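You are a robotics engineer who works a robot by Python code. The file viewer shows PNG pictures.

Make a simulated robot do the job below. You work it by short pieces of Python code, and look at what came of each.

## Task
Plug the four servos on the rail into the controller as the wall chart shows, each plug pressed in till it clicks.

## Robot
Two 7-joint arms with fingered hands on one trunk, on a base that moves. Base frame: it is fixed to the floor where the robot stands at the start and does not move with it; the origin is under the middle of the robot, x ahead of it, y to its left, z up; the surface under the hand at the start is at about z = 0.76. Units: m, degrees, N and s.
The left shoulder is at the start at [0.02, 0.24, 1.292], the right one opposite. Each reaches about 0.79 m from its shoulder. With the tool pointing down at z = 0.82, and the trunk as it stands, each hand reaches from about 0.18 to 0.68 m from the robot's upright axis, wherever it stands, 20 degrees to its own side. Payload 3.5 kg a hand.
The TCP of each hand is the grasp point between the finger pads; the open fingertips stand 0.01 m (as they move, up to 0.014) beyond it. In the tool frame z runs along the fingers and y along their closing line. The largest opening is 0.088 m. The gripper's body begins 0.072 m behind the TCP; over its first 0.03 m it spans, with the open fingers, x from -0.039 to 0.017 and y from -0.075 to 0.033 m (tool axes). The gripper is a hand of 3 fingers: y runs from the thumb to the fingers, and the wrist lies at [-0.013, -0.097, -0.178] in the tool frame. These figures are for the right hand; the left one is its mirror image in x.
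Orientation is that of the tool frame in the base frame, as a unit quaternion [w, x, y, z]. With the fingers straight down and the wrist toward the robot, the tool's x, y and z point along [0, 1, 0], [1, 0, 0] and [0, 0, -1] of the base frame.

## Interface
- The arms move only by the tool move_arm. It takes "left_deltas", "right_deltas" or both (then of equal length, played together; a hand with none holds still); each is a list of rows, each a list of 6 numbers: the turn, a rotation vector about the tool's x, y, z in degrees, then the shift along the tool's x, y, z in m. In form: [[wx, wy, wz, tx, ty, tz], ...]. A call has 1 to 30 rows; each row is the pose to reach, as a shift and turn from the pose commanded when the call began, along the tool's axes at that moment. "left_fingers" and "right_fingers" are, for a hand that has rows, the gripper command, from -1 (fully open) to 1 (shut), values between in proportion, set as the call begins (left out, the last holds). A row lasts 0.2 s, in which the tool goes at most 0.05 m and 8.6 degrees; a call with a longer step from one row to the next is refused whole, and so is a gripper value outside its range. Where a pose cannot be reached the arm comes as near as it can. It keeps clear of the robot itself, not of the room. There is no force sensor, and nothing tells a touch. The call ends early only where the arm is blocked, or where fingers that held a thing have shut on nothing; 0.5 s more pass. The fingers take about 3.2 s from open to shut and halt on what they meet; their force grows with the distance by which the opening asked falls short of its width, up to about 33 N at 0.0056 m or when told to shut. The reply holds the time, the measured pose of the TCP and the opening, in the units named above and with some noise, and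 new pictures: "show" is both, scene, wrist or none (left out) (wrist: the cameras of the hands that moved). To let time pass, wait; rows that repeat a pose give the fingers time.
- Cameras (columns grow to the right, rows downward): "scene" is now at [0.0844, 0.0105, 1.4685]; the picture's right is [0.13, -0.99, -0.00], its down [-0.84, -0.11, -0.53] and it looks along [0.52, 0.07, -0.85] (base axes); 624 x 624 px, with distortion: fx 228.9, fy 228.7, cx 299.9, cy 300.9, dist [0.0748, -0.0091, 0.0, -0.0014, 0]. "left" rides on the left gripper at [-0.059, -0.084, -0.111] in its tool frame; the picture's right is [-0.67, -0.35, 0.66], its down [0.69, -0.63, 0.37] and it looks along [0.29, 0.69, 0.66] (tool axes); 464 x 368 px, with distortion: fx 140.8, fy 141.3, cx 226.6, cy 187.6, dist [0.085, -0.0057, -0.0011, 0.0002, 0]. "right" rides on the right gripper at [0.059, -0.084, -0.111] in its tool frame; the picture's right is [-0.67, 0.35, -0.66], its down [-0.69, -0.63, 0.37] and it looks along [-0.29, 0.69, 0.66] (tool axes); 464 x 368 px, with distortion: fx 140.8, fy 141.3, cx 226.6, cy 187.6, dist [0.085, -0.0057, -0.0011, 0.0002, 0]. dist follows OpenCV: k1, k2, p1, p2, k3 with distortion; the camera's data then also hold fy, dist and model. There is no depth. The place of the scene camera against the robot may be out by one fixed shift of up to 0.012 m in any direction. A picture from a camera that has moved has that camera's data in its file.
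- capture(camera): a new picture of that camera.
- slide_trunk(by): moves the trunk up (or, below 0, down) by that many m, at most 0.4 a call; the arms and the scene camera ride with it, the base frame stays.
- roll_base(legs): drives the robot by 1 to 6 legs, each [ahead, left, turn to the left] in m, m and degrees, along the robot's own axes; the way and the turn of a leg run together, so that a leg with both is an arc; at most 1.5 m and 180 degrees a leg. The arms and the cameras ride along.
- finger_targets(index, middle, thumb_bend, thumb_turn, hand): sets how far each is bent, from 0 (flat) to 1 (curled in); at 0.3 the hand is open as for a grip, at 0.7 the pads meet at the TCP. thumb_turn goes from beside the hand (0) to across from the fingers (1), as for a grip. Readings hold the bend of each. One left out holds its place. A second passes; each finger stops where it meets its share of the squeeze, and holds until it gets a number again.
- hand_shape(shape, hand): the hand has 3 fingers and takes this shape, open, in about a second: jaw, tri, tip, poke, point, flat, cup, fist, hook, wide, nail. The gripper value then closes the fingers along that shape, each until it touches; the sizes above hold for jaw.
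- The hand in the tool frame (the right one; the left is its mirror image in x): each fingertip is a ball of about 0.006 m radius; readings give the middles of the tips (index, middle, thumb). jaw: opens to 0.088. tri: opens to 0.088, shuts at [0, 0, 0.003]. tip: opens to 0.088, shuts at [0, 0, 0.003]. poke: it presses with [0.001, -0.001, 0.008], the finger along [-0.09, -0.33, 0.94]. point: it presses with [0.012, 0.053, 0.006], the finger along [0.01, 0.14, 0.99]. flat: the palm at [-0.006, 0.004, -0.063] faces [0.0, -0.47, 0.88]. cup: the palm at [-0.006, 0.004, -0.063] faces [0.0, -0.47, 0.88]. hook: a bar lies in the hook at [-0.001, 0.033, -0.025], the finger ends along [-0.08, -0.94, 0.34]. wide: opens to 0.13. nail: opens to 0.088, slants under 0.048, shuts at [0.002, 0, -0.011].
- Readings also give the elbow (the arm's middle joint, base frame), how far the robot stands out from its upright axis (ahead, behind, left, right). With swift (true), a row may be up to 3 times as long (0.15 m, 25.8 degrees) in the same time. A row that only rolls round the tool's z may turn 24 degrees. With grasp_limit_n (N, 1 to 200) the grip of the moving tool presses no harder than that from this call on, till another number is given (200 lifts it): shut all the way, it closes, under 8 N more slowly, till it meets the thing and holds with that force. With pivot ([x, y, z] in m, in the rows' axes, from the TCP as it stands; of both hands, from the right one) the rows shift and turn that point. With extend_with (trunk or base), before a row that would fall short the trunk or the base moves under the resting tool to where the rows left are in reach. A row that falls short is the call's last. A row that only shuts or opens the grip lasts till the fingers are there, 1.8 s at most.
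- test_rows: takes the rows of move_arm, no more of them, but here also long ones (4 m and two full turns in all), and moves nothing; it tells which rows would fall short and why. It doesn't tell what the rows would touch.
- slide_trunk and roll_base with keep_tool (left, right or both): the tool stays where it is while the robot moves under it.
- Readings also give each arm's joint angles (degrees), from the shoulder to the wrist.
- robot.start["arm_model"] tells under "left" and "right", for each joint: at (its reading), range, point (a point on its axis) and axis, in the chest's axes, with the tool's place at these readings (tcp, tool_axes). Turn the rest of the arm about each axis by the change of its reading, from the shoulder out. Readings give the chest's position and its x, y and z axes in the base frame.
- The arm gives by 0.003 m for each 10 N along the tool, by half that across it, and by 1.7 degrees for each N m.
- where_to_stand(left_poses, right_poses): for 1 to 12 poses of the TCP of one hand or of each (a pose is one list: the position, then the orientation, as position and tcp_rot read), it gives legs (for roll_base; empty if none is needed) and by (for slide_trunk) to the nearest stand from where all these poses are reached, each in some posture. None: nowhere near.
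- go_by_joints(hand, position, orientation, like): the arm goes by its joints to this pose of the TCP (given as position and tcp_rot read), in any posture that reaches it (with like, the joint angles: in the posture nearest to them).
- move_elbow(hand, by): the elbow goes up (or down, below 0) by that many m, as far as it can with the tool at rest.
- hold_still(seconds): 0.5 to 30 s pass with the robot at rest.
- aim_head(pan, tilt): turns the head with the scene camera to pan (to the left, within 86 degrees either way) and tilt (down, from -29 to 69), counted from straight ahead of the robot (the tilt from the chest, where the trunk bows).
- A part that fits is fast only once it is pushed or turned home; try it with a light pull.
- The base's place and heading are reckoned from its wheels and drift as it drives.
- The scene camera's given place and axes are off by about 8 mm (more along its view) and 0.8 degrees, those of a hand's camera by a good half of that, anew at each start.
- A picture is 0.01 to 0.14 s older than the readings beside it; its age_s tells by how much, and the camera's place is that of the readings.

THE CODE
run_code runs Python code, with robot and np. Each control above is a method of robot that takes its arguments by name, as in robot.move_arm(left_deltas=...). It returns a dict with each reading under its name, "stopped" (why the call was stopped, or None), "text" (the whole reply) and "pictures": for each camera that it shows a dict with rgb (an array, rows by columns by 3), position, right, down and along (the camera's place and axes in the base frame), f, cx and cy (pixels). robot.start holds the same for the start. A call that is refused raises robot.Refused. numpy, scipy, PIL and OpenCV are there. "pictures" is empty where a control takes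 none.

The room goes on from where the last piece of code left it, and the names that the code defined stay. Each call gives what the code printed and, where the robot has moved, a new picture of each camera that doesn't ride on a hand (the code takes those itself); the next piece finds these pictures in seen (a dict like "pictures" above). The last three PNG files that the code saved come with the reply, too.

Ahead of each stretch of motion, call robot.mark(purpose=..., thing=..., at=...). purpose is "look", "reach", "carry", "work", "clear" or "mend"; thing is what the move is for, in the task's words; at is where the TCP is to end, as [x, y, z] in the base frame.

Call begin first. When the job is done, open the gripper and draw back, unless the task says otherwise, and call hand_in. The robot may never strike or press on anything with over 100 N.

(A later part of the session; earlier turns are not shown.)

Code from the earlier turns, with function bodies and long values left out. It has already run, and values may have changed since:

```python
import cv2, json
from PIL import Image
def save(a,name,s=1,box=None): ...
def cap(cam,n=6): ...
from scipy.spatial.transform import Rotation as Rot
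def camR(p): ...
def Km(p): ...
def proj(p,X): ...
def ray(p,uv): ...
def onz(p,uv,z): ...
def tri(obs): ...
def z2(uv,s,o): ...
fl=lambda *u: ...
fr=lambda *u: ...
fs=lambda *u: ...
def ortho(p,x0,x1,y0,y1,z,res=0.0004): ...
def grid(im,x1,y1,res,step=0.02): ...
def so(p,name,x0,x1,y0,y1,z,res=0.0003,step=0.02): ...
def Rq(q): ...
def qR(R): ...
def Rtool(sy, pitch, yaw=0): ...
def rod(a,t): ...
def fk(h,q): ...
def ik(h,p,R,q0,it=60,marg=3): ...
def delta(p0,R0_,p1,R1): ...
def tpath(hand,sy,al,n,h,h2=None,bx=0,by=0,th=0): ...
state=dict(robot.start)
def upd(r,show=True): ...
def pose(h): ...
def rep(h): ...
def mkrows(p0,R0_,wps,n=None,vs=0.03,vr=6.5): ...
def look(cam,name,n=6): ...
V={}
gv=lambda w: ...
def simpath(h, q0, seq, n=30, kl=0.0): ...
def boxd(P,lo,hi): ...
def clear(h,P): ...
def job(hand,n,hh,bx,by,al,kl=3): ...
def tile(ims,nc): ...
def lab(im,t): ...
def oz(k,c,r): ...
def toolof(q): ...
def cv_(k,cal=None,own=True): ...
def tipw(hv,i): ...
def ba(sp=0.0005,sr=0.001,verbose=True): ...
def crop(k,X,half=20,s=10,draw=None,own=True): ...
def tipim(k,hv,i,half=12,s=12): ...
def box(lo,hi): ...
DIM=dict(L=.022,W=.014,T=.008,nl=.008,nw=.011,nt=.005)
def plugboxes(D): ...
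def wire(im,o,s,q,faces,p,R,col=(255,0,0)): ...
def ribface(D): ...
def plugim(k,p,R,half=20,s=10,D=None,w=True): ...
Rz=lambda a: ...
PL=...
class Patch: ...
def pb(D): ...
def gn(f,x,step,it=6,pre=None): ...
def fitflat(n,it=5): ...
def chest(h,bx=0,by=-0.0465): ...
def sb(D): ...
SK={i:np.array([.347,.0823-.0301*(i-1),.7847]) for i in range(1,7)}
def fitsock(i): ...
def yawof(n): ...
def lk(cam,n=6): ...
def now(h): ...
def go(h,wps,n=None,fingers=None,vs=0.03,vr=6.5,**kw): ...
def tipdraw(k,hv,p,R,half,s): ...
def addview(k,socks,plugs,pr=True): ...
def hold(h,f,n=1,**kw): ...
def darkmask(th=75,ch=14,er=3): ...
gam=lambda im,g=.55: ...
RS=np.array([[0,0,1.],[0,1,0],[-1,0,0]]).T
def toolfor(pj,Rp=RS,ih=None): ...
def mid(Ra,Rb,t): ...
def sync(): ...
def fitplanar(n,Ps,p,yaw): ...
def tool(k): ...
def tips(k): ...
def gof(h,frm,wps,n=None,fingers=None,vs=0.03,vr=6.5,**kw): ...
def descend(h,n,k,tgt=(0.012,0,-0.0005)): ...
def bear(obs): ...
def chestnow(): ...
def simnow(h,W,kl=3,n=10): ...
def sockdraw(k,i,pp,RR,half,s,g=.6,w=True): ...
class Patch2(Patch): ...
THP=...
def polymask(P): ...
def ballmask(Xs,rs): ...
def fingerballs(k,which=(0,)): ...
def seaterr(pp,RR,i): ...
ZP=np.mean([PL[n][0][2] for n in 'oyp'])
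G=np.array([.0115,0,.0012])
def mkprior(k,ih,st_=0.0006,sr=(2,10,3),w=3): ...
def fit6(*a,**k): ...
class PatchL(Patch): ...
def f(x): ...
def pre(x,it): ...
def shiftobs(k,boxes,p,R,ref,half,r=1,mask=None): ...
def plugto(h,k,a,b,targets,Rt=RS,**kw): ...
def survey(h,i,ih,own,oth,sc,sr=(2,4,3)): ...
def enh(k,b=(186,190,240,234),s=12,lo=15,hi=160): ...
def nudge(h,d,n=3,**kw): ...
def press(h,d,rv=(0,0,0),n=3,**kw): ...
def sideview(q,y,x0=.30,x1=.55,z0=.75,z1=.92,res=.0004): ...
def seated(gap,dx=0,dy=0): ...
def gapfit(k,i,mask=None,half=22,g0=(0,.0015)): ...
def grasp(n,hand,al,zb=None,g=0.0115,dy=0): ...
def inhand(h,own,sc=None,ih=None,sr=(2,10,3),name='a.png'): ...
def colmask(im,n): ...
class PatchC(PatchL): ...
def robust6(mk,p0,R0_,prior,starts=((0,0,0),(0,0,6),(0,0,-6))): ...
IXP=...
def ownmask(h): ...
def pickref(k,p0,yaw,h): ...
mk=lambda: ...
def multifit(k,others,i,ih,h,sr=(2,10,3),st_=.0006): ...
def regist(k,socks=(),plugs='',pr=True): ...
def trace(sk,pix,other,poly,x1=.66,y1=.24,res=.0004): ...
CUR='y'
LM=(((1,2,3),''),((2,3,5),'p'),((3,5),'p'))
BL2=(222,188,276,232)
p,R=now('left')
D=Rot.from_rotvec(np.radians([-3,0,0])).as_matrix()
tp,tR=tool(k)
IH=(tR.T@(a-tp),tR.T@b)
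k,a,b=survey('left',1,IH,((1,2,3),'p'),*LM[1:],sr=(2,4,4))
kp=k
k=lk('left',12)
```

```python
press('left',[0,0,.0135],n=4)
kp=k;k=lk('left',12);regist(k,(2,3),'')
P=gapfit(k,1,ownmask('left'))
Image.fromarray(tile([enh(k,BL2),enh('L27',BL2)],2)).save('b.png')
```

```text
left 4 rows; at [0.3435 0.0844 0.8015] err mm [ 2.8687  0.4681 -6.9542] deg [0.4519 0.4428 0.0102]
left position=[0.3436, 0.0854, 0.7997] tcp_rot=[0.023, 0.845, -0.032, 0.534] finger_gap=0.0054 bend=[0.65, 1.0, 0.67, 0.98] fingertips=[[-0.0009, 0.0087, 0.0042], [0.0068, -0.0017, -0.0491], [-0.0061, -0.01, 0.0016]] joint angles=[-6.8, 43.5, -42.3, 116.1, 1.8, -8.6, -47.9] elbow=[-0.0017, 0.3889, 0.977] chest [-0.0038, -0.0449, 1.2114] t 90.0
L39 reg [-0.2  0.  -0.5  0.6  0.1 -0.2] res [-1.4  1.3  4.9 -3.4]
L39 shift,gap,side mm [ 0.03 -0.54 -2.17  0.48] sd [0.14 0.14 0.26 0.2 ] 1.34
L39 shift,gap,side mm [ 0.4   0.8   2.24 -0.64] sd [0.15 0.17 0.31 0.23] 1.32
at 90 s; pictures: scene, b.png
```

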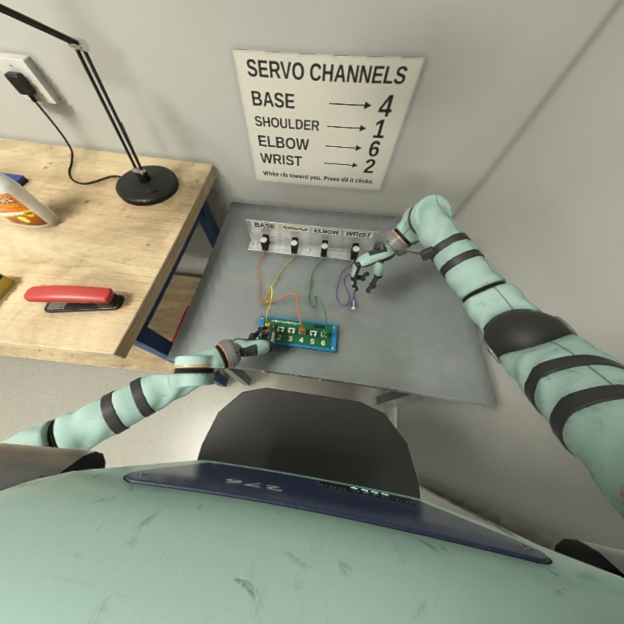

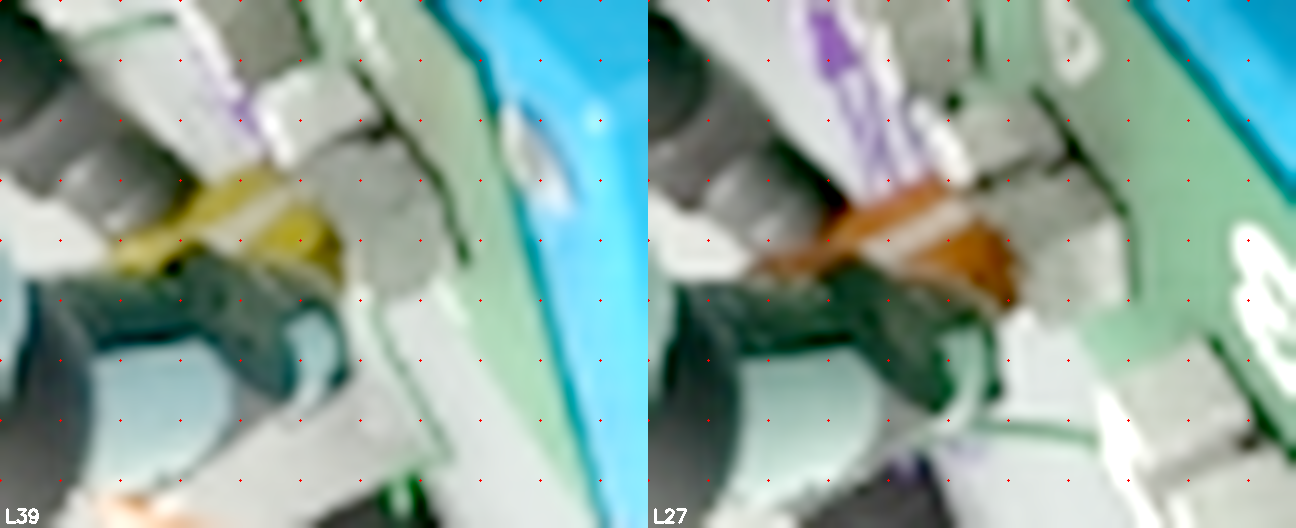

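```python
robot.mark(purpose='clear',thing='plug of the shoulder servo',at=[0.305,0.165,0.82])
press('left',[0,0,-.0065],n=2)
upd(robot.move_arm(left_deltas=[[0]*6],left_fingers=gv(.022)));rep('left')
p,R=now('left');W=[(p-R[:,2]*.03+[0,0,.002],R),(np.array([.305,.165,.82]),R)]
t=robot.test_rows(left_deltas=[delta(p,R,*w) for w in W])['text'];o=simnow('left',W,1);cl=min(clear('left',x[2])[0] for x in o);print(t,cl,[x[0].round() for x in o[9::5]],o[-1][2][3])
if state['left_finger_gap']>.015:
    go('left',W if t.startswith('every') and cl>.085 else W[:1],vs=.016)
k=lk('left',12);kr=lk('right',12);s_=lk('scene',12)
regist(k,(2,3),'');regist(kr,(2,5),'p');regist(s_,(2,3,5),'p')
gapfit(k,1,None,16)
save(gam(V[k]['rgb'],.7),'l.png',5,(130,90,330,270));save(V[kr]['rgb'],'r.png',7,(150,110,300,230));so(cv_(s_),'a.png',.28,.66,-.22,.24,.763,.0004)
```

```text
left 2 rows; at [0.3428 0.084  0.7979] err mm [-0.7164 -0.4506  2.9221] deg [-0.1851 -0.3477  0.0138]
left position=[0.3424, 0.0853, 0.796] tcp_rot=[0.024, 0.844, -0.031, 0.535] finger_gap=0.0047 bend=[0.65, 1.0, 0.67, 1.0] fingertips=[[-0.0004, 0.0089, 0.004], [0.0068, -0.0017, -0.0491], [-0.003, -0.0098, 0.0019]] joint angles=[-6.9, 43.0, -42.3, 115.1, 1.3, -7.6, -48.3] elbow=[0.0004, 0.3852, 0.9796] chest [-0.006, -0.0456, 1.2125] t 90.8
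left position=[0.3434, 0.0858, 0.7953] tcp_rot=[0.023, 0.845, -0.031, 0.534] finger_gap=0.0221 bend=[0.59, 0.94, 0.6, 1.0] fingertips=[[-0.0001, 0.0173, 0.003], [0.0066, -0.0046, -0.0407], [0.0002, -0.0184, 0.0018]] joint angles=[-6.9, 42.9, -42.4, 114.8, 1.2, -7.5, -48.3] elbow=[-0.0006, 0.3837, 0.9787] chest [-0.005, -0.0457, 1.2124] t 92.5
every row is in reach
left fingertips at the last pose, as now bent (base frame): [[0.306, 0.148, 0.817], [0.271, 0.172, 0.843], [0.308, 0.183, 0.818]] 0.09193171622762378 [array([-12.,  44., -41., 120.,   0.,  -9., -49.]), array([-15.,  51., -38., 121.,   0.,  -3., -48.]), array([-18.,  57., -34., 121.,   1.,   4., -48.])] [-0.0382  0.4356  1.0413]
left 8 rows; at [0.3047 0.1651 0.8206] err mm [-0.2696  0.1217  0.6494] deg [-0.0889 -0.0085 -0.0147]
left position=[0.3036, 0.1644, 0.8197] tcp_rot=[0.024, 0.845, -0.031, 0.533] finger_gap=0.0221 bend=[0.59, 0.94, 0.6, 1.0] fingertips=[[-0.0001, 0.0173, 0.003], [0.0072, -0.0047, -0.0398], [0.0002, -0.0184, 0.0018]] joint angles=[-18.7, 56.8, -33.6, 121.2, 0.0, 4.1, -47.6] elbow=[-0.0398, 0.435, 1.0434] chest [-0.0054, -0.0452, 1.2124] t 94.5
L40 reg [-0.6  0.  -1.7  0.4  0.4 -0.4] res [ 1.   0.5 -0.7 -1.1]
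R39 reg [ 0.4 -0.2  0.4 -0.  -0.1  0.1] res [ 0.3  0.3 -0.6 -0.5  0.3  0.2]
S32 reg [ 0.  -0.1  0.2 -0.2 -0.1 -0.2] res [-0.2  0.1 -0.2  0.3  0.1 -0.7  0.3  0.2]
L40 shift,gap,side mm [ 0.55 -0.16  1.86 -1.13] sd [0.19 0.15 0.2  0.21] 0.98
L40 shift,gap,side mm [ 0.44 -0.16  1.9  -1.03] sd [0.17 0.16 0.21 0.19] 0.97
at 94 s; pictures: scene, l.png, r.png, a.png
```

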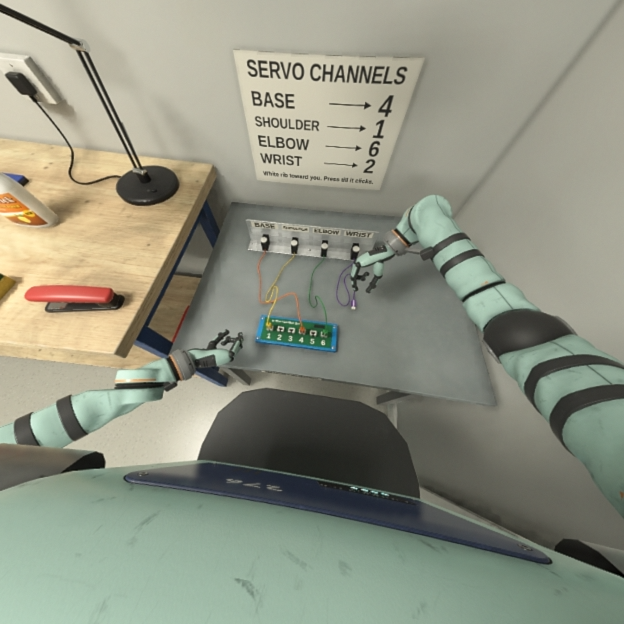

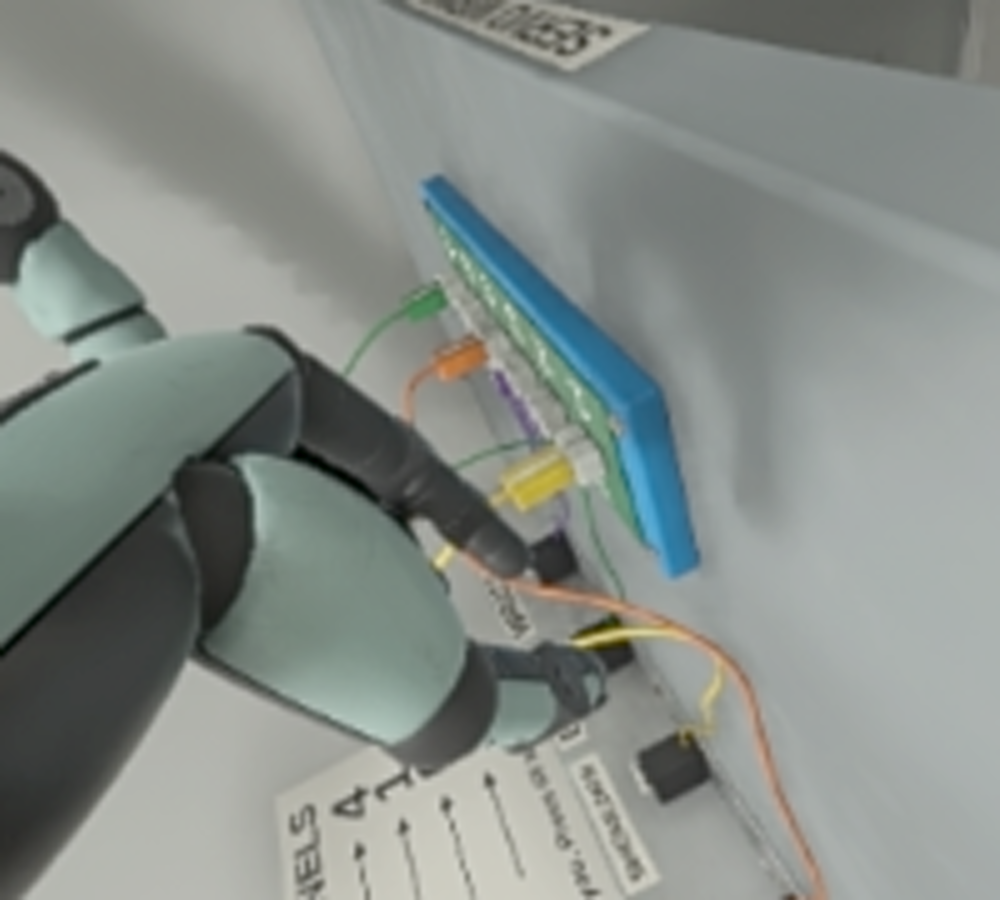

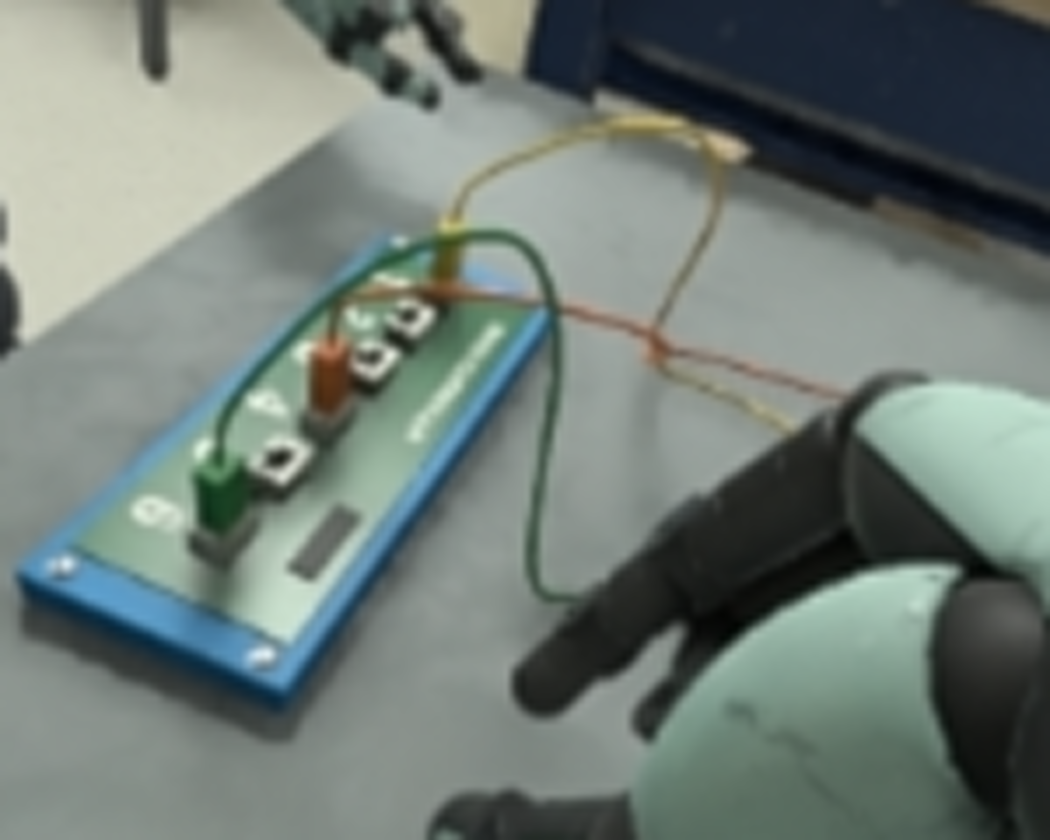

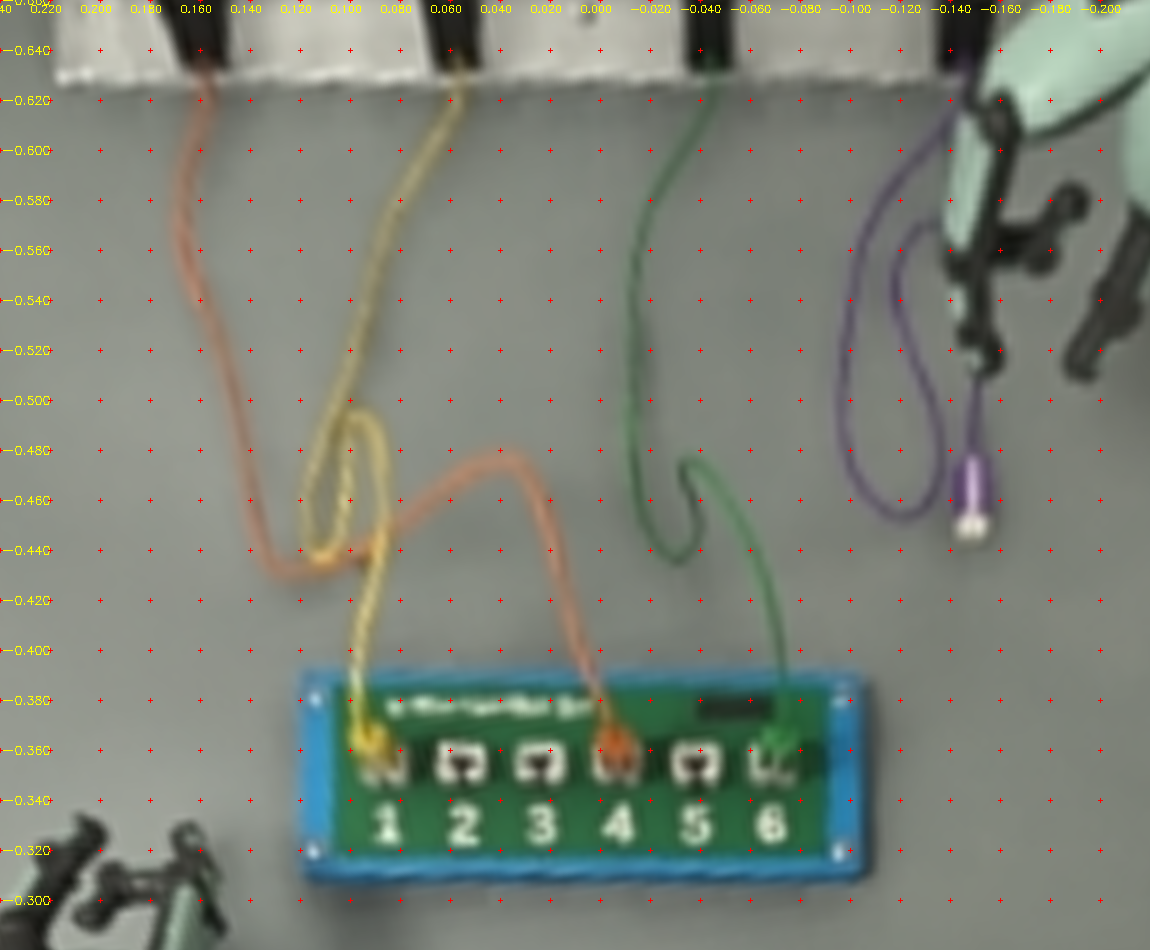

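```python
def heights(k,items,half=14):
    global CUR
    for n,i in items:
        CUR=n;q=cv_(k);d=SK[i]-q['position'];d[2]=0;d/=np.linalg.norm(d)
        pr=lambda p,R:np.r_[(p-SK[i])@d/.00005,np.degrees(Rot.from_matrix(R@RS.T).as_rotvec())/[1,1,.3]]
        a,b,_=robust6(lambda:[PatchC(k,SK[i]+[0,0,.011],half,sp=3)],SK[i]+[0,0,.0007],RS,pr,starts=((0,0,0),));print(k,n,*seaterr(a,b,i)[2:])
heights('L40',(('y',1),('o',4),('g',6)));CUR='p'
Image.fromarray(enh('L40',(206,140,260,198),20,40,220)).save('b.png')
p,R=now('right')
for al in(31,29,27,25):
    ppu,Rpu=grasp('p','right',al,g=.0105);ppu=ppu+[0,-.0035,0]
    t=robot.test_rows(right_deltas=[delta(p,R,ppu-[0,0,.001],Rpu)])['text'].split('\n')[0];o=simnow('right',[(ppu,Rpu)],1);print(al,t,o[-1][0].round())
    if t.startswith('every') and o[-1][0][3]>27 and o[-1][1]<.001:
        robot.mark(purpose='reach',thing='plug of the wrist servo (purple)',at=[float(v) for v in ppu])
        go('right',[(ppu+[0,0,.013],Rpu)],n=6)
        k=lk('right');regist(k,(2,3,5),'')
        Ps=[PatchL(k,PL['p'][0]+[.007,0,0],24,mask=polymask(THP['right']+[-3,5]))];old=PL['p'];fitplanar('p',Ps,PL['p'][0],yawof('p'));print(old[0]);PL['p']=(PL['p'][0],old[1])
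        Image.fromarray(gam(tipdraw(k,k,*PL['p'],30,10),.7)).save('a.png');so(cv_(k),'r.png',.43,.50,-.18,-.10,ZP-.0027,0.0001,.01)
        print('tips in plug frame',[PL['p'][1].T@(t-PL['p'][0]) for t in tips(k)]);break
```

```text
L40 y junction [-0.08 -0.07  0.65] rot [-3.8 -1.1  1.9]
L40 o junction [-0.01 -0.04  1.29] rot [-1.1 -4.4  0.1]
L40 g junction [-0.35 -0.17  1.15] rot [ 0.5 -1.  -0. ]
31 right hand would fall short: row 1 (row 1: the arm is stretched; short by 0.011 m and 0.0 degrees; the last pose is in reach with the trunk moved by -0.1 m; with extend_with the robot looks for a place from which the rows are in reach) [  56.    9.  -12.   20.   99. -112.  -41.]
29 every row is in reach [  61.    9.  -28.   11.  113. -105.  -49.]
27 every row is in reach [  56.   11.  -26.   22.  110. -106.  -44.]
25 every row is in reach [  52.   13.  -26.   31.  109. -106.  -41.]
right 6 rows; at [ 0.4628 -0.1513  0.7814] err mm [-0.7976  0.222   0.5401] deg [-0.2225  0.1776  0.1731]
right position=[0.4627, -0.1498, 0.7809] tcp_rot=[-0.219, 0.004, 0.976, -0.001] finger_gap=0.0173 bend=[0.61, 0.93, 0.62, 1.0] fingertips=[[0.0, 0.0144, 0.0036], [-0.0068, -0.0023, -0.0387], [0.0, -0.0157, 0.0028]] joint angles=[50.0, 14.8, -26.2, 39.4, 110.7, -108.6, -34.4] elbow=[0.282, -0.3137, 1.0221] chest [-0.0053, -0.0457, 1.2117] t 95.9
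R40 reg [ 0.7  0.3 -0.  -0.1 -0.2 -0.6] res [ 0.9  0.2 -0.8  0.2  0.1 -0.3]
p [ 0.4517 -0.1479 -4.0659] [0.0001 0.0001 0.7043] 2.2064312115638818
[ 0.4518 -0.148   0.7652]
tips in plug frame [array([0.0104, 0.0113, 0.0129]), array([ 0.0108, -0.0188,  0.0138])]
at 96 s; pictures: scene, b.png, a.png, r.png
```

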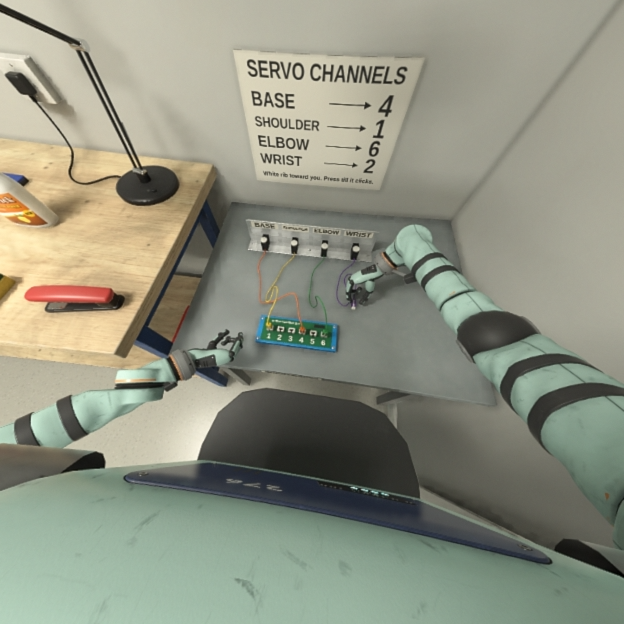

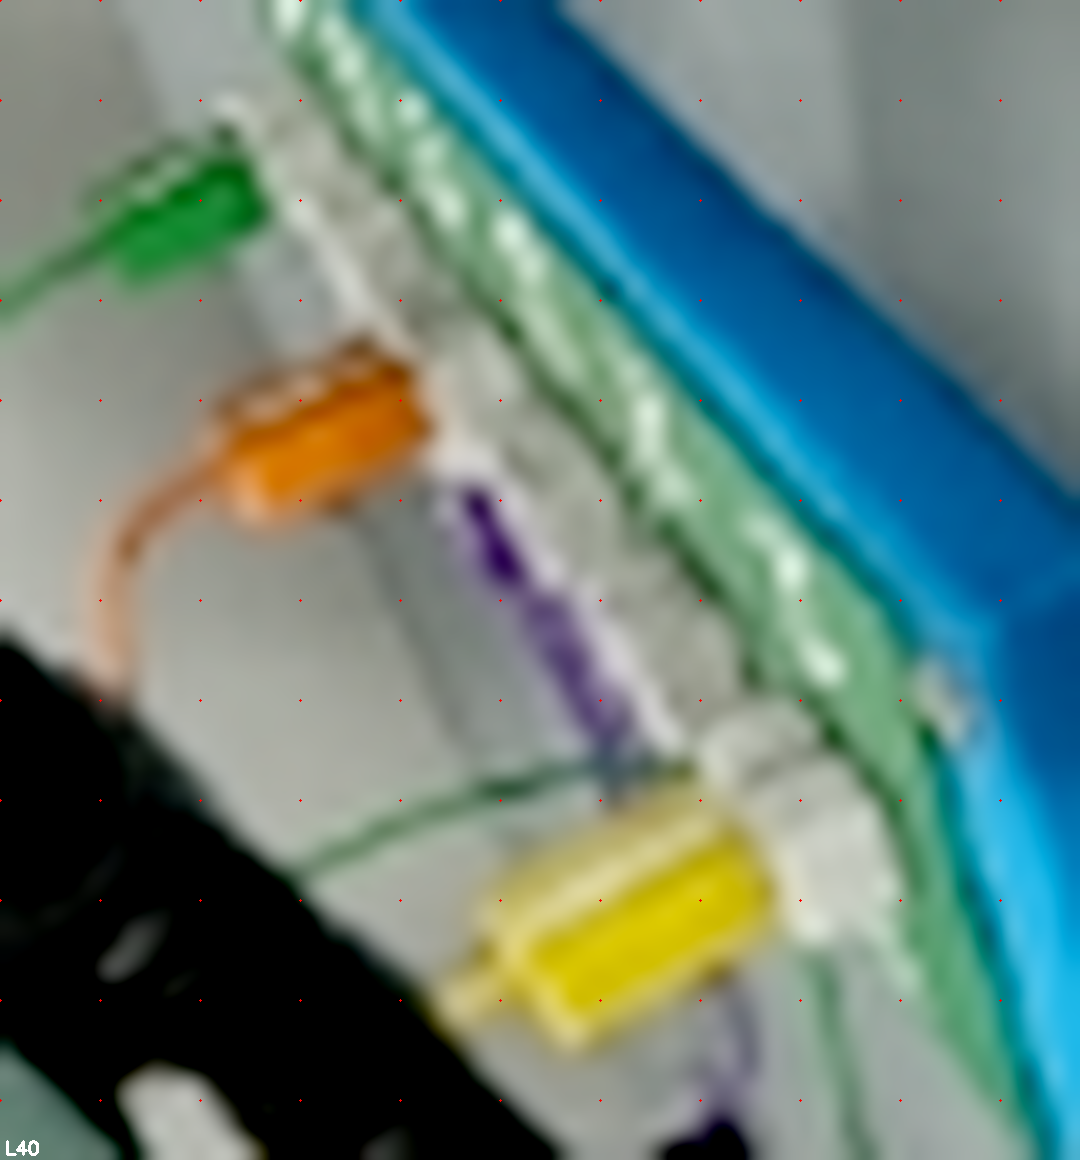

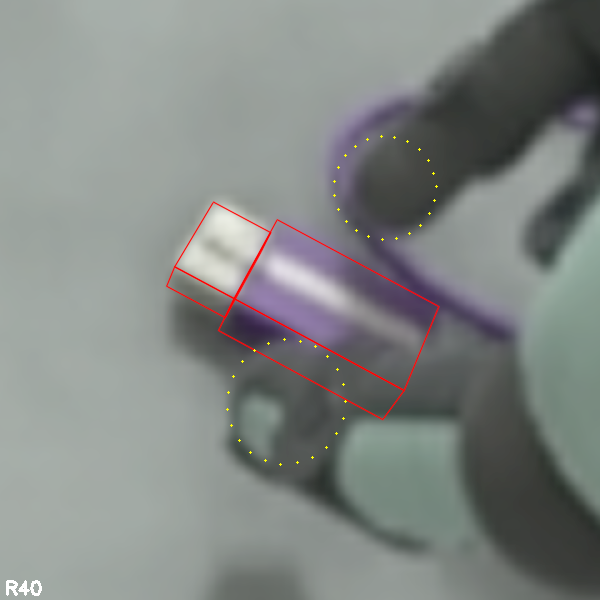

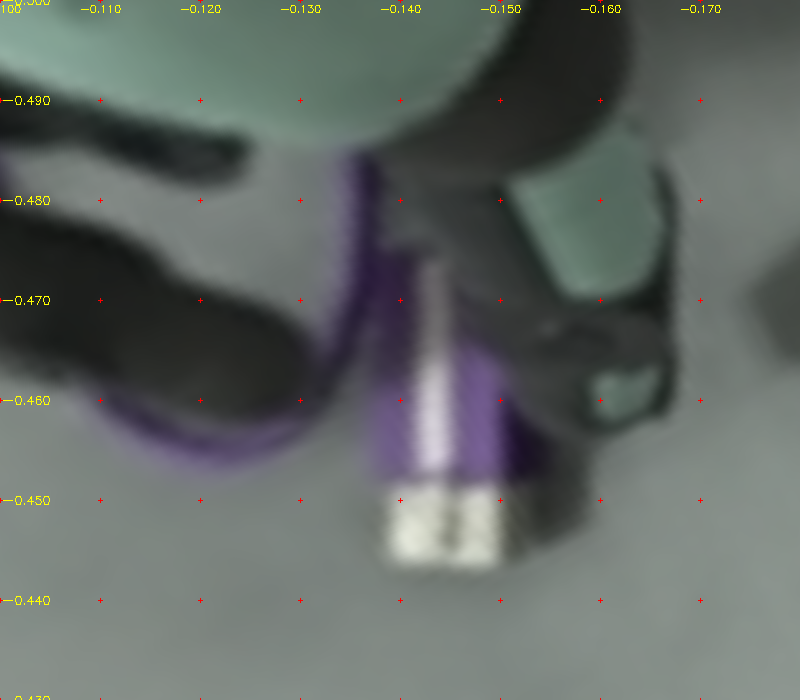

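```python
p,R=tool(k);c=np.mean([PL['p'][1].T@(t-PL['p'][0]) for t in tips(k)],0)
rows=[delta(p,R,p+PL['p'][1]@(np.array(t)-c),R) for t in((.011,-.0038,.009),(.011,-.004,.004),(.011,-.0068,.0025),(.0112,-.007,-.0002))]
upd(robot.move_arm(right_deltas=rows));rep('right')
k1=lk('right');regist(k1,(2,3,5),'');T=[PL['p'][1].T@(t-PL['p'][0]) for t in tips(k1)];print('tips',T)
pr=lambda p,R:np.r_[(p[2]-ZP)/.00005,R[2,:2]/.001]
a,b,_=robust6(lambda:[PatchC(k1,PL['p'][0]+[.007,0,0],24,mask=lambda s:polymask(THP['right']+[-2,5])(s)*polymask(IXP['right']+[0,-3])(s))],PL['p'][0]+[0,-.002,0],PL['p'][1],pr)
print(a,Rot.from_matrix(b).as_euler('xyz',degrees=True),[b.T@(t-a) for t in tips(k1)])
Image.fromarray(tile([gam(tipdraw(k1,k1,a,b,30,10),.7),gam(plugim(k1,a,b,30,10,w=False),.6)],2)).save('a.png')
```

```text
right position=[0.4642, -0.1526, 0.7699] tcp_rot=[-0.217, 0.003, 0.976, -0.001] finger_gap=0.018 bend=[0.61, 0.93, 0.62, 1.0] fingertips=[[0.0, 0.0144, 0.0036], [-0.0068, -0.0023, -0.0387], [0.0008, -0.016, 0.0031]] joint angles=[51.4, 13.5, -25.8, 33.7, 109.3, -106.8, -39.1] elbow=[0.2852, -0.3056, 1.0274] chest [-0.0066, -0.0462, 1.2121] t 97.2
R41 reg [-0.4 -0.2  0.1  0.1  0.1  0.2] res [ 0.5  0.3 -0.8 -0.5  0.1  0.2]
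tips [array([0.0114, 0.0085, 0.0014]), array([ 0.0109, -0.0219,  0.0024])]
[ 0.4516 -0.1522  0.7652] [-0.0546 -0.0603  0.6375] [array([0.0117, 0.0125, 0.0014]), array([ 0.0107, -0.0178,  0.0023])]
at 97 s; pictures: scene, a.png
```

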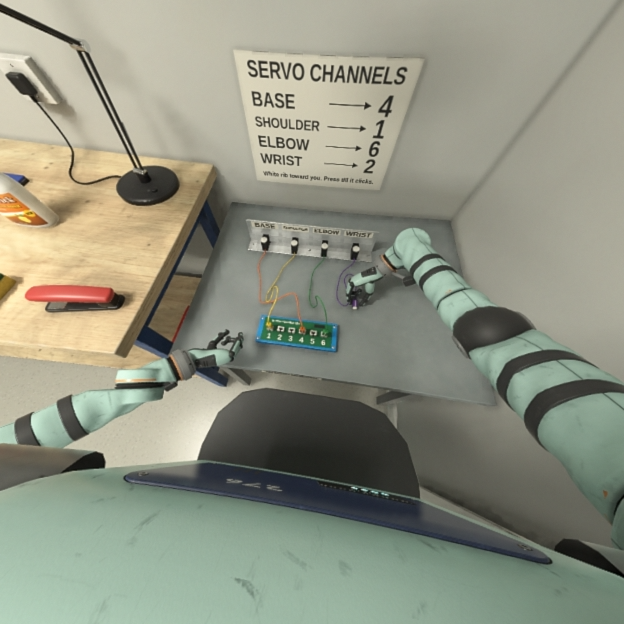

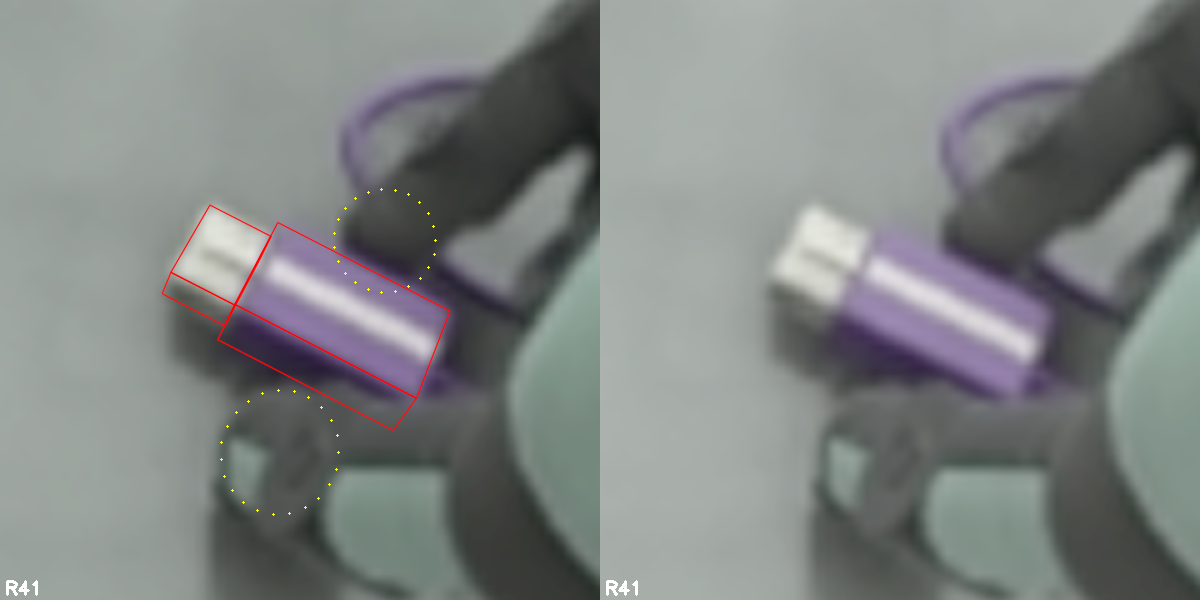

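```python
import inspect
print(a,b,PL.keys(),CUR); print(now('right'))
```

```text
[ 0.4516 -0.1522  0.7652] [[ 0.9999 -0.0111 -0.0011]
 [ 0.0111  0.9999  0.0009]
 [ 0.0011 -0.001   1.    ]] dict_keys(['p', 'g', 'y', 'o']) p
(array([ 0.465 , -0.1537,  0.7698]), array([[-0.906 ,  0.0072, -0.4233],
       [ 0.0088,  1.    , -0.0019],
       [ 0.4233, -0.0055, -0.906 ]]))
at 97 s; pictures: none, as the robot has not moved
```

```python
PL['p']=(a,b);ap=a.copy()
hold('right',1.0,grasp_limit_n=15)
k=lk('right',12);regist(k,(2,3,5),'')
IH=IH0=pickref(k,ap+[0,-.0020,0],0.6,'right');print(IH[0],Rot.from_matrix(IH[1]).as_euler('xyz',degrees=True))
Image.fromarray(tile([enh(k1),enh(k)],2)).save('a.png')
```

```text
right position=[0.4634, -0.1532, 0.7693] tcp_rot=[-0.219, 0.005, 0.976, -0.003] finger_gap=0.007 bend=[0.66, 0.97, 0.67, 1.0] fingertips=[[0.0034, 0.0094, 0.0042], [-0.0071, -0.0033, -0.0454], [0.0025, -0.0091, 0.0033]] joint angles=[51.3, 13.5, -25.9, 33.7, 109.2, -106.8, -39.0] elbow=[0.2847, -0.304, 1.0296] chest [-0.0066, -0.0467, 1.2121] t 98.7
R42 reg [-0.5 -0.3 -0.1 -0.2  0.1  0.2] res [ 0.9  0.3 -1.7 -0.3  0.1  0. ]
pick [ 0.4494 -0.1571  0.7651] [-0.0444 -0.0049  3.4065] [array([0.0106, 0.0107, 0.0018]), array([ 0.0106, -0.0078,  0.0023])]
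[ 0.0115 -0.002   0.0101] [178.5563  25.082  175.6748]
at 99 s; pictures: scene, a.png
```

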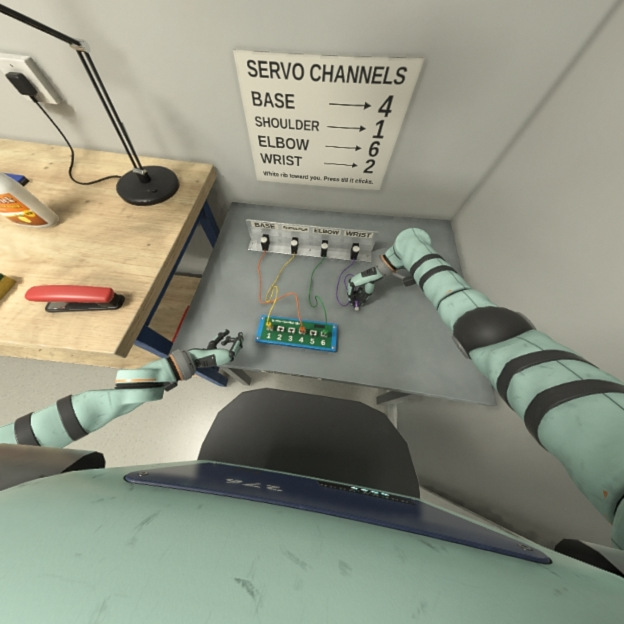

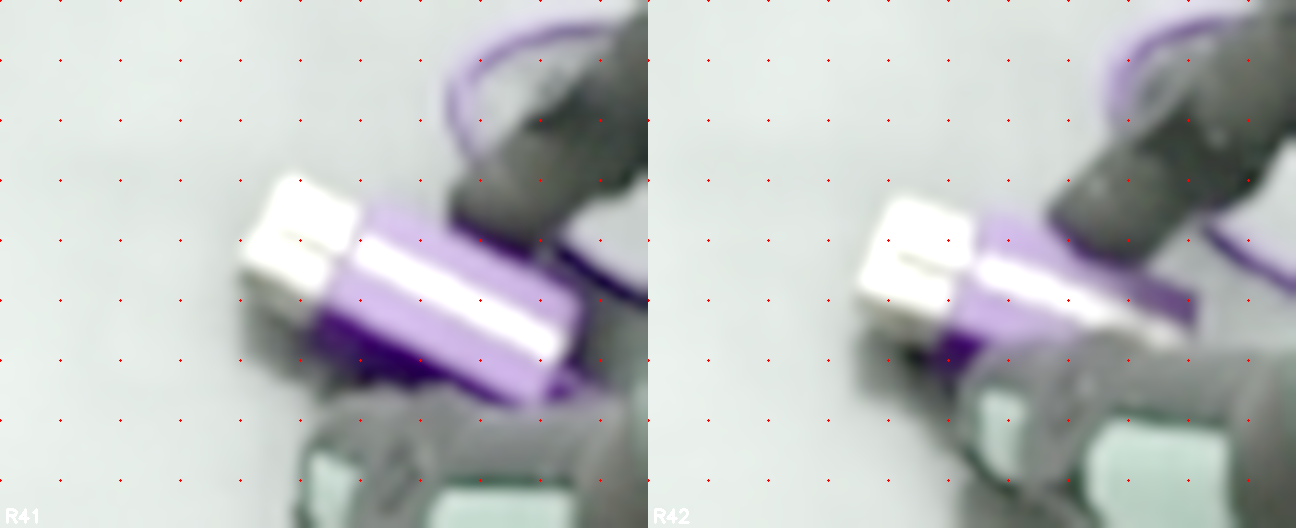

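```python
for n in V:
    if n[0] in 'RL':
        try:
            t=tips(n);print(n,round(np.linalg.norm(t[0]-t[1])*1000,1),end='; ')
        except Exception as e: pass
print()
```

```text
L0 98.8; R0 99.0; L1 44.0; R1 43.0; L1b 44.0; R1b 43.0; L2 44.0; R2 43.0; L3 44.0; R3 43.0; R4 32.9; L4 44.0; R5 32.9; R6 19.5; L5 44.0; R7 9.7; L6 44.0; R8 34.1; R9 34.1; R10 20.2; R11 20.4; R12 22.4; R13 20.8; R14 20.5; L7 44.0; R15 20.5; L8 44.0; R16 20.1; L9 44.0; R17 19.1; L10 44.0; R18 20.0; L11 44.0; R19 19.5; L12 44.0; R20 19.7; L13 44.0; R21 19.2; L14 44.0; R22 36.9; L15 44.0; L16 33.5; R23 30.1; L17 33.7; L18 19.8; L19 21.2; R24 30.1; L20 20.7; L21 21.2; R25 30.1; L22 20.2; R26 30.1; L23 19.3; R27 30.1; L24 19.3; R28 30.1; L25 19.3; R29 30.1; L26 19.7; R30 30.1; L27 19.4; R31 30.1; L28 34.7; R32 30.1; L29 34.7; R33 30.1; L30 34.0; L31 19.1; L32 20.7; L33 19.7; R34 30.1; L34 21.0; R35 30.1; L35 21.0; R36 30.1; L36 19.8; R37 30.1; L37 19.3; R38 30.1; L38 18.8; L39 19.6; L40 35.7; R39 30.1; R40 30.1; R41 30.4; R42 18.5; 
at 99 s; pictures: none, as the robot has not moved
```

```python
robot.mark(purpose='carry',thing='WRIST servo plug',at=toolfor(SK[2]+[0,0,.015])[0].tolist())
p,R=now('right');r=go('right',[(p+[0.003,0.002,0.035],R)],n=6)
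k=lk('right',12);regist(k,(2,3,5),'')
tp,tR=tool(k);p0,R0_=tp+tR@IH[0],tR@IH[1]
a,b,_=robust6(lambda:[PatchC(k,p0+R0_@[.007,0,0],22,mask=ownmask('right'))],p0,R0_,mkprior(k,IH,sr=(2,10,3),st_=.0006),starts=((0,0,0),(0,6,0),(0,-6,0)))
ih=(tR.T@(a-tp),tR.T@b);print(ih[0],Rot.from_matrix(ih[1]).as_euler('xyz',degrees=True),[b.T@(t-a) for t in tips(k)])
Image.fromarray(tile([enh('R42'),enh(k)],2)).save('a.png')
s_=lk('scene');Image.fromarray(cv2.resize(V[s_]['rgb'][200:380,220:440],None,fx=5,fy=5,interpolation=cv2.INTER_CUBIC)).save('b.png')
```

```text
right 6 rows; at [ 0.4663 -0.1521  0.8024] err mm [-1.3564  0.8421 -2.081 ] deg [ 0.0126 -0.0056  0.1165]
right position=[0.4658, -0.1509, 0.8024] tcp_rot=[-0.218, 0.005, 0.976, -0.002] finger_gap=0.009 bend=[0.66, 1.0, 0.66, 1.0] fingertips=[[0.0007, 0.0095, 0.0032], [-0.0068, -0.0019, -0.05], [0.003, -0.0104, 0.0032]] joint angles=[49.7, 16.4, -26.0, 44.7, 112.8, -111.4, -29.2] elbow=[0.2791, -0.3222, 1.0247] chest [-0.005, -0.0462, 1.212] t 100.2
R43 reg [ 0.5  0.  -0.4 -0.2 -0.2 -0.2] res [ 0.8  0.5 -1.8 -0.6  0.4  0.2]
[0.0077 0.0046 0.0141] [-155.1449   51.2425 -143.181 ] [array([0.0101, 0.0094, 0.0009]), array([ 0.0165, -0.0096,  0.001 ])]
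at 100 s; pictures: scene, a.png, b.png
```

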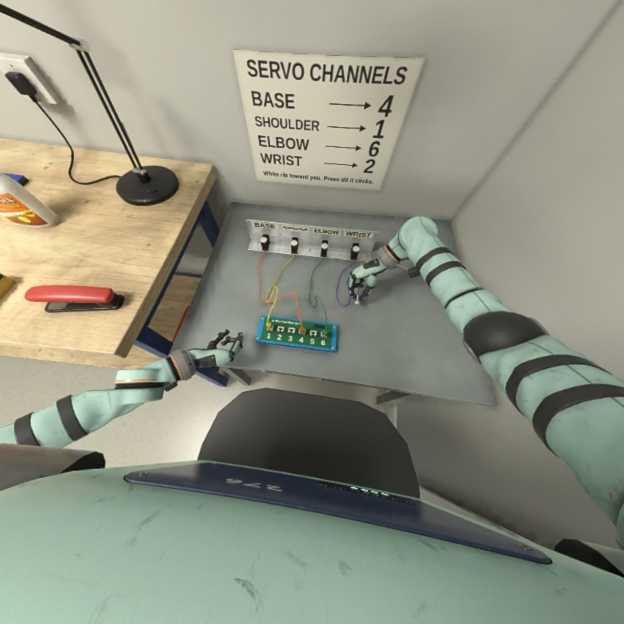

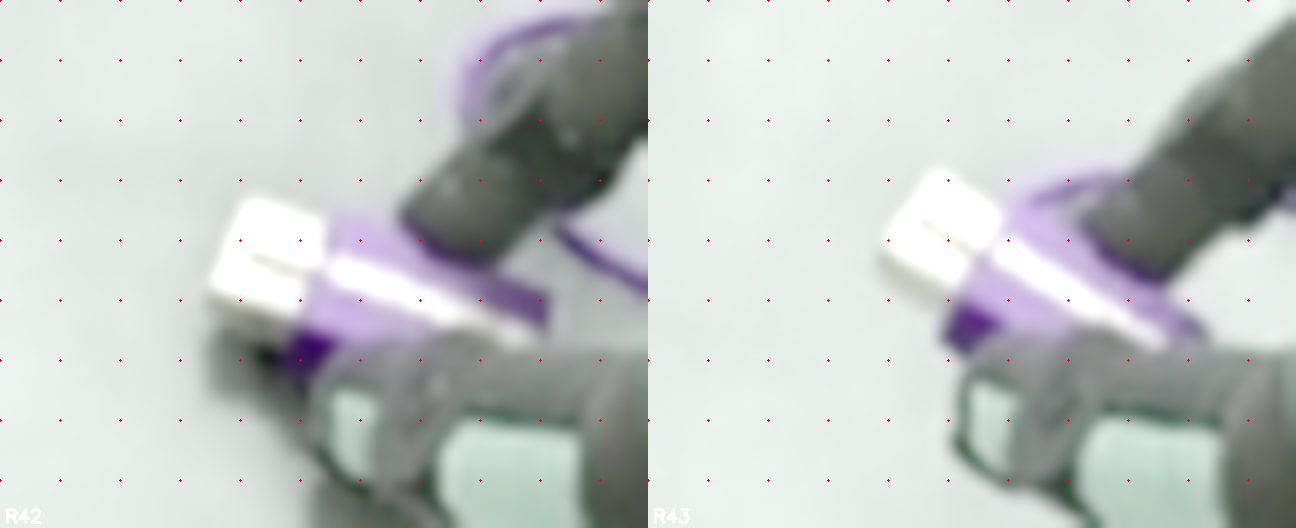

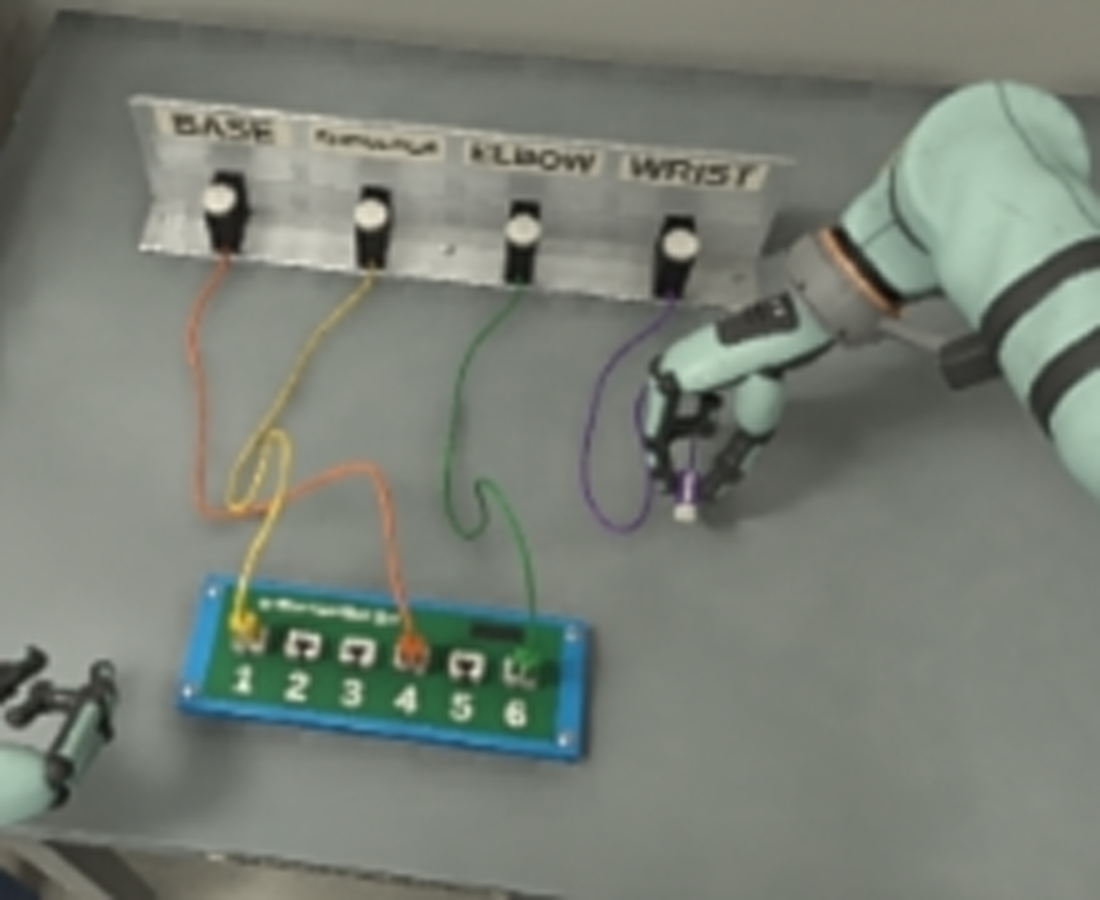

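```python
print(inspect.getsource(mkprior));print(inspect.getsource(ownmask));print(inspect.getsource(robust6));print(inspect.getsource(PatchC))
Image.fromarray(tile([tipdraw(k,k,p0,R0_,24,12),tipdraw(k,k,a,b,24,12)],2)).save('a.png')
```

```text
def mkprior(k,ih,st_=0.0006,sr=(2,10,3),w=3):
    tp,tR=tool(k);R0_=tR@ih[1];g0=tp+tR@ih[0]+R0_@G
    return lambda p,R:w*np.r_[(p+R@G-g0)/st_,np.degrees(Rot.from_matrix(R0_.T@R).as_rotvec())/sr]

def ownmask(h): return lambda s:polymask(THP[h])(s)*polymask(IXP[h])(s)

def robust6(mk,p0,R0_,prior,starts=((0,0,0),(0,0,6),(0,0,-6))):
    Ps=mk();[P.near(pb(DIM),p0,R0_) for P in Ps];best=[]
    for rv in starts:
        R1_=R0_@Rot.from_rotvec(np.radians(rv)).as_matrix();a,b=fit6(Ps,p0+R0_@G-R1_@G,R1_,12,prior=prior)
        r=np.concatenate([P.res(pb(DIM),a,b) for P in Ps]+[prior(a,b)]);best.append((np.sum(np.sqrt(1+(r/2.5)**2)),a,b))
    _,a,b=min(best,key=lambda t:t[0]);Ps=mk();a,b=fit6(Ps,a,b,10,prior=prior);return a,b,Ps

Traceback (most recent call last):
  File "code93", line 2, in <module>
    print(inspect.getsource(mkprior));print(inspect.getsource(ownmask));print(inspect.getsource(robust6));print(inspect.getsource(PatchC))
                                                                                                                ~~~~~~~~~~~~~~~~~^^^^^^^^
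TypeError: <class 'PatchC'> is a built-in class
at 100 s; pictures: none, as the robot has not moved
```

```python
print(THP['right'],IXP['right'],G)
Image.fromarray(tile([tipdraw(k,k,p0,R0_,24,12),tipdraw(k,k,a,b,24,12)],2)).save('a.png')
```

```text
[[210.05 225.55]
 [213.05 220.55]
 [218.05 217.95]
 [224.05 217.15]
 [226.05 219.35]
 [246.55 219.55]
 [246.55 251.55]
 [210.05 251.55]] [[220.125  209.5417]
 [220.9583 211.625 ]
 [223.4583 213.7083]
 [226.375  214.7083]
 [228.875  213.2917]
 [232.2083 206.2083]
 [224.7083 204.5417]] [0.0115 0.     0.0012]
at 100 s; pictures: a.png
```

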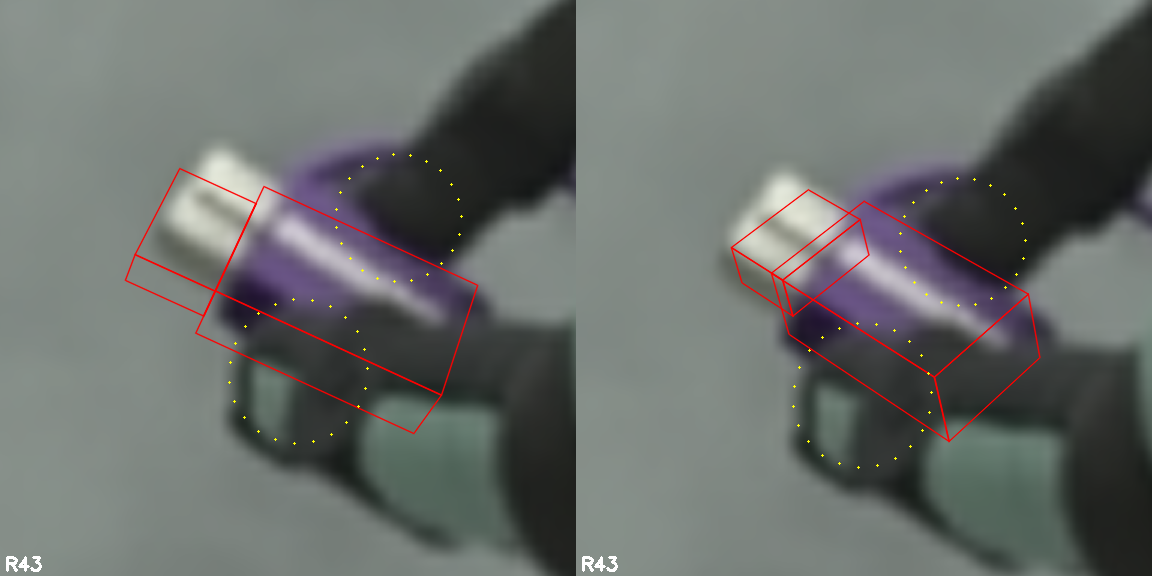

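```python
CAB=np.array([[215.5,206.5],[218,204],[226,203],[226,207],[221,207.5],[217.5,208]])
IX2=IXP['right']+[1.0,-1.3]
mk_=lambda s:polymask(THP['right'])(s)*polymask(IX2)(s)*polymask(CAB)(s)
res=[]
for yaw in(-5,-10):
  for pit in (0,8):
    R1=R0_@Rot.from_euler('zy',[yaw,pit],degrees=True).as_matrix();p1=p0+R0_@G-R1@G+[.001,.001,0]
    ih1=(tR.T@(p1-tp),tR.T@R1);c=p1+R1@[.007,0,0]
    a,b,Ps=robust6(lambda:[PatchC(k,c,22,mask=mk_)],p1,R1,mkprior(k,ih1,sr=(2,10,5),st_=.001),starts=((0,0,0),))
    print(yaw,pit,a,Rot.from_matrix(b).as_euler('xyz',degrees=True),[b.T@(t-a) for t in tips(k)],np.std(Ps[0].res(pb(DIM),a,b)));res.append((a,b))
regist(s_,(2,3,5),'')
Image.fromarray(tile([plugim(k,*x,22,10) for x in res]+[plugim(s_,*res[-1],11,20),plugim(s_,*res[-1],11,20,w=False)],3)).save('a.png')
```

```text
-5 0 [ 0.4525 -0.1506  0.7966] [-6.9677  7.6104 -3.3369] [array([0.0115, 0.0082, 0.0053]), array([ 0.0103, -0.0118,  0.0038])] 1.5259294520292668
-5 8 [ 0.4526 -0.1514  0.7985] [-3.8392  7.6823 -2.013 ] [array([0.0119, 0.0091, 0.0031]), array([ 0.0102, -0.0108,  0.0026])] 1.5396856793517437
-10 0 [ 0.4533 -0.1501  0.7964] [-0.6973 -3.988  -9.2472] [array([0.0105, 0.0093, 0.0023]), array([ 0.0115, -0.0107,  0.0031])] 1.543847469594391
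-10 8 [ 0.4531 -0.1519  0.7987] [-5.8479  1.1464 -8.1271] [array([0.0104, 0.0108, 0.0019]), array([ 0.011 , -0.0092,  0.001 ])] 1.5108790450035148
S33 reg [ 0.1 -0.2  0.  -0.3 -0.2  0. ] res [ 0.   0.   0.1  0.4 -0.1 -0.5]
at 100 s; pictures: a.png
```

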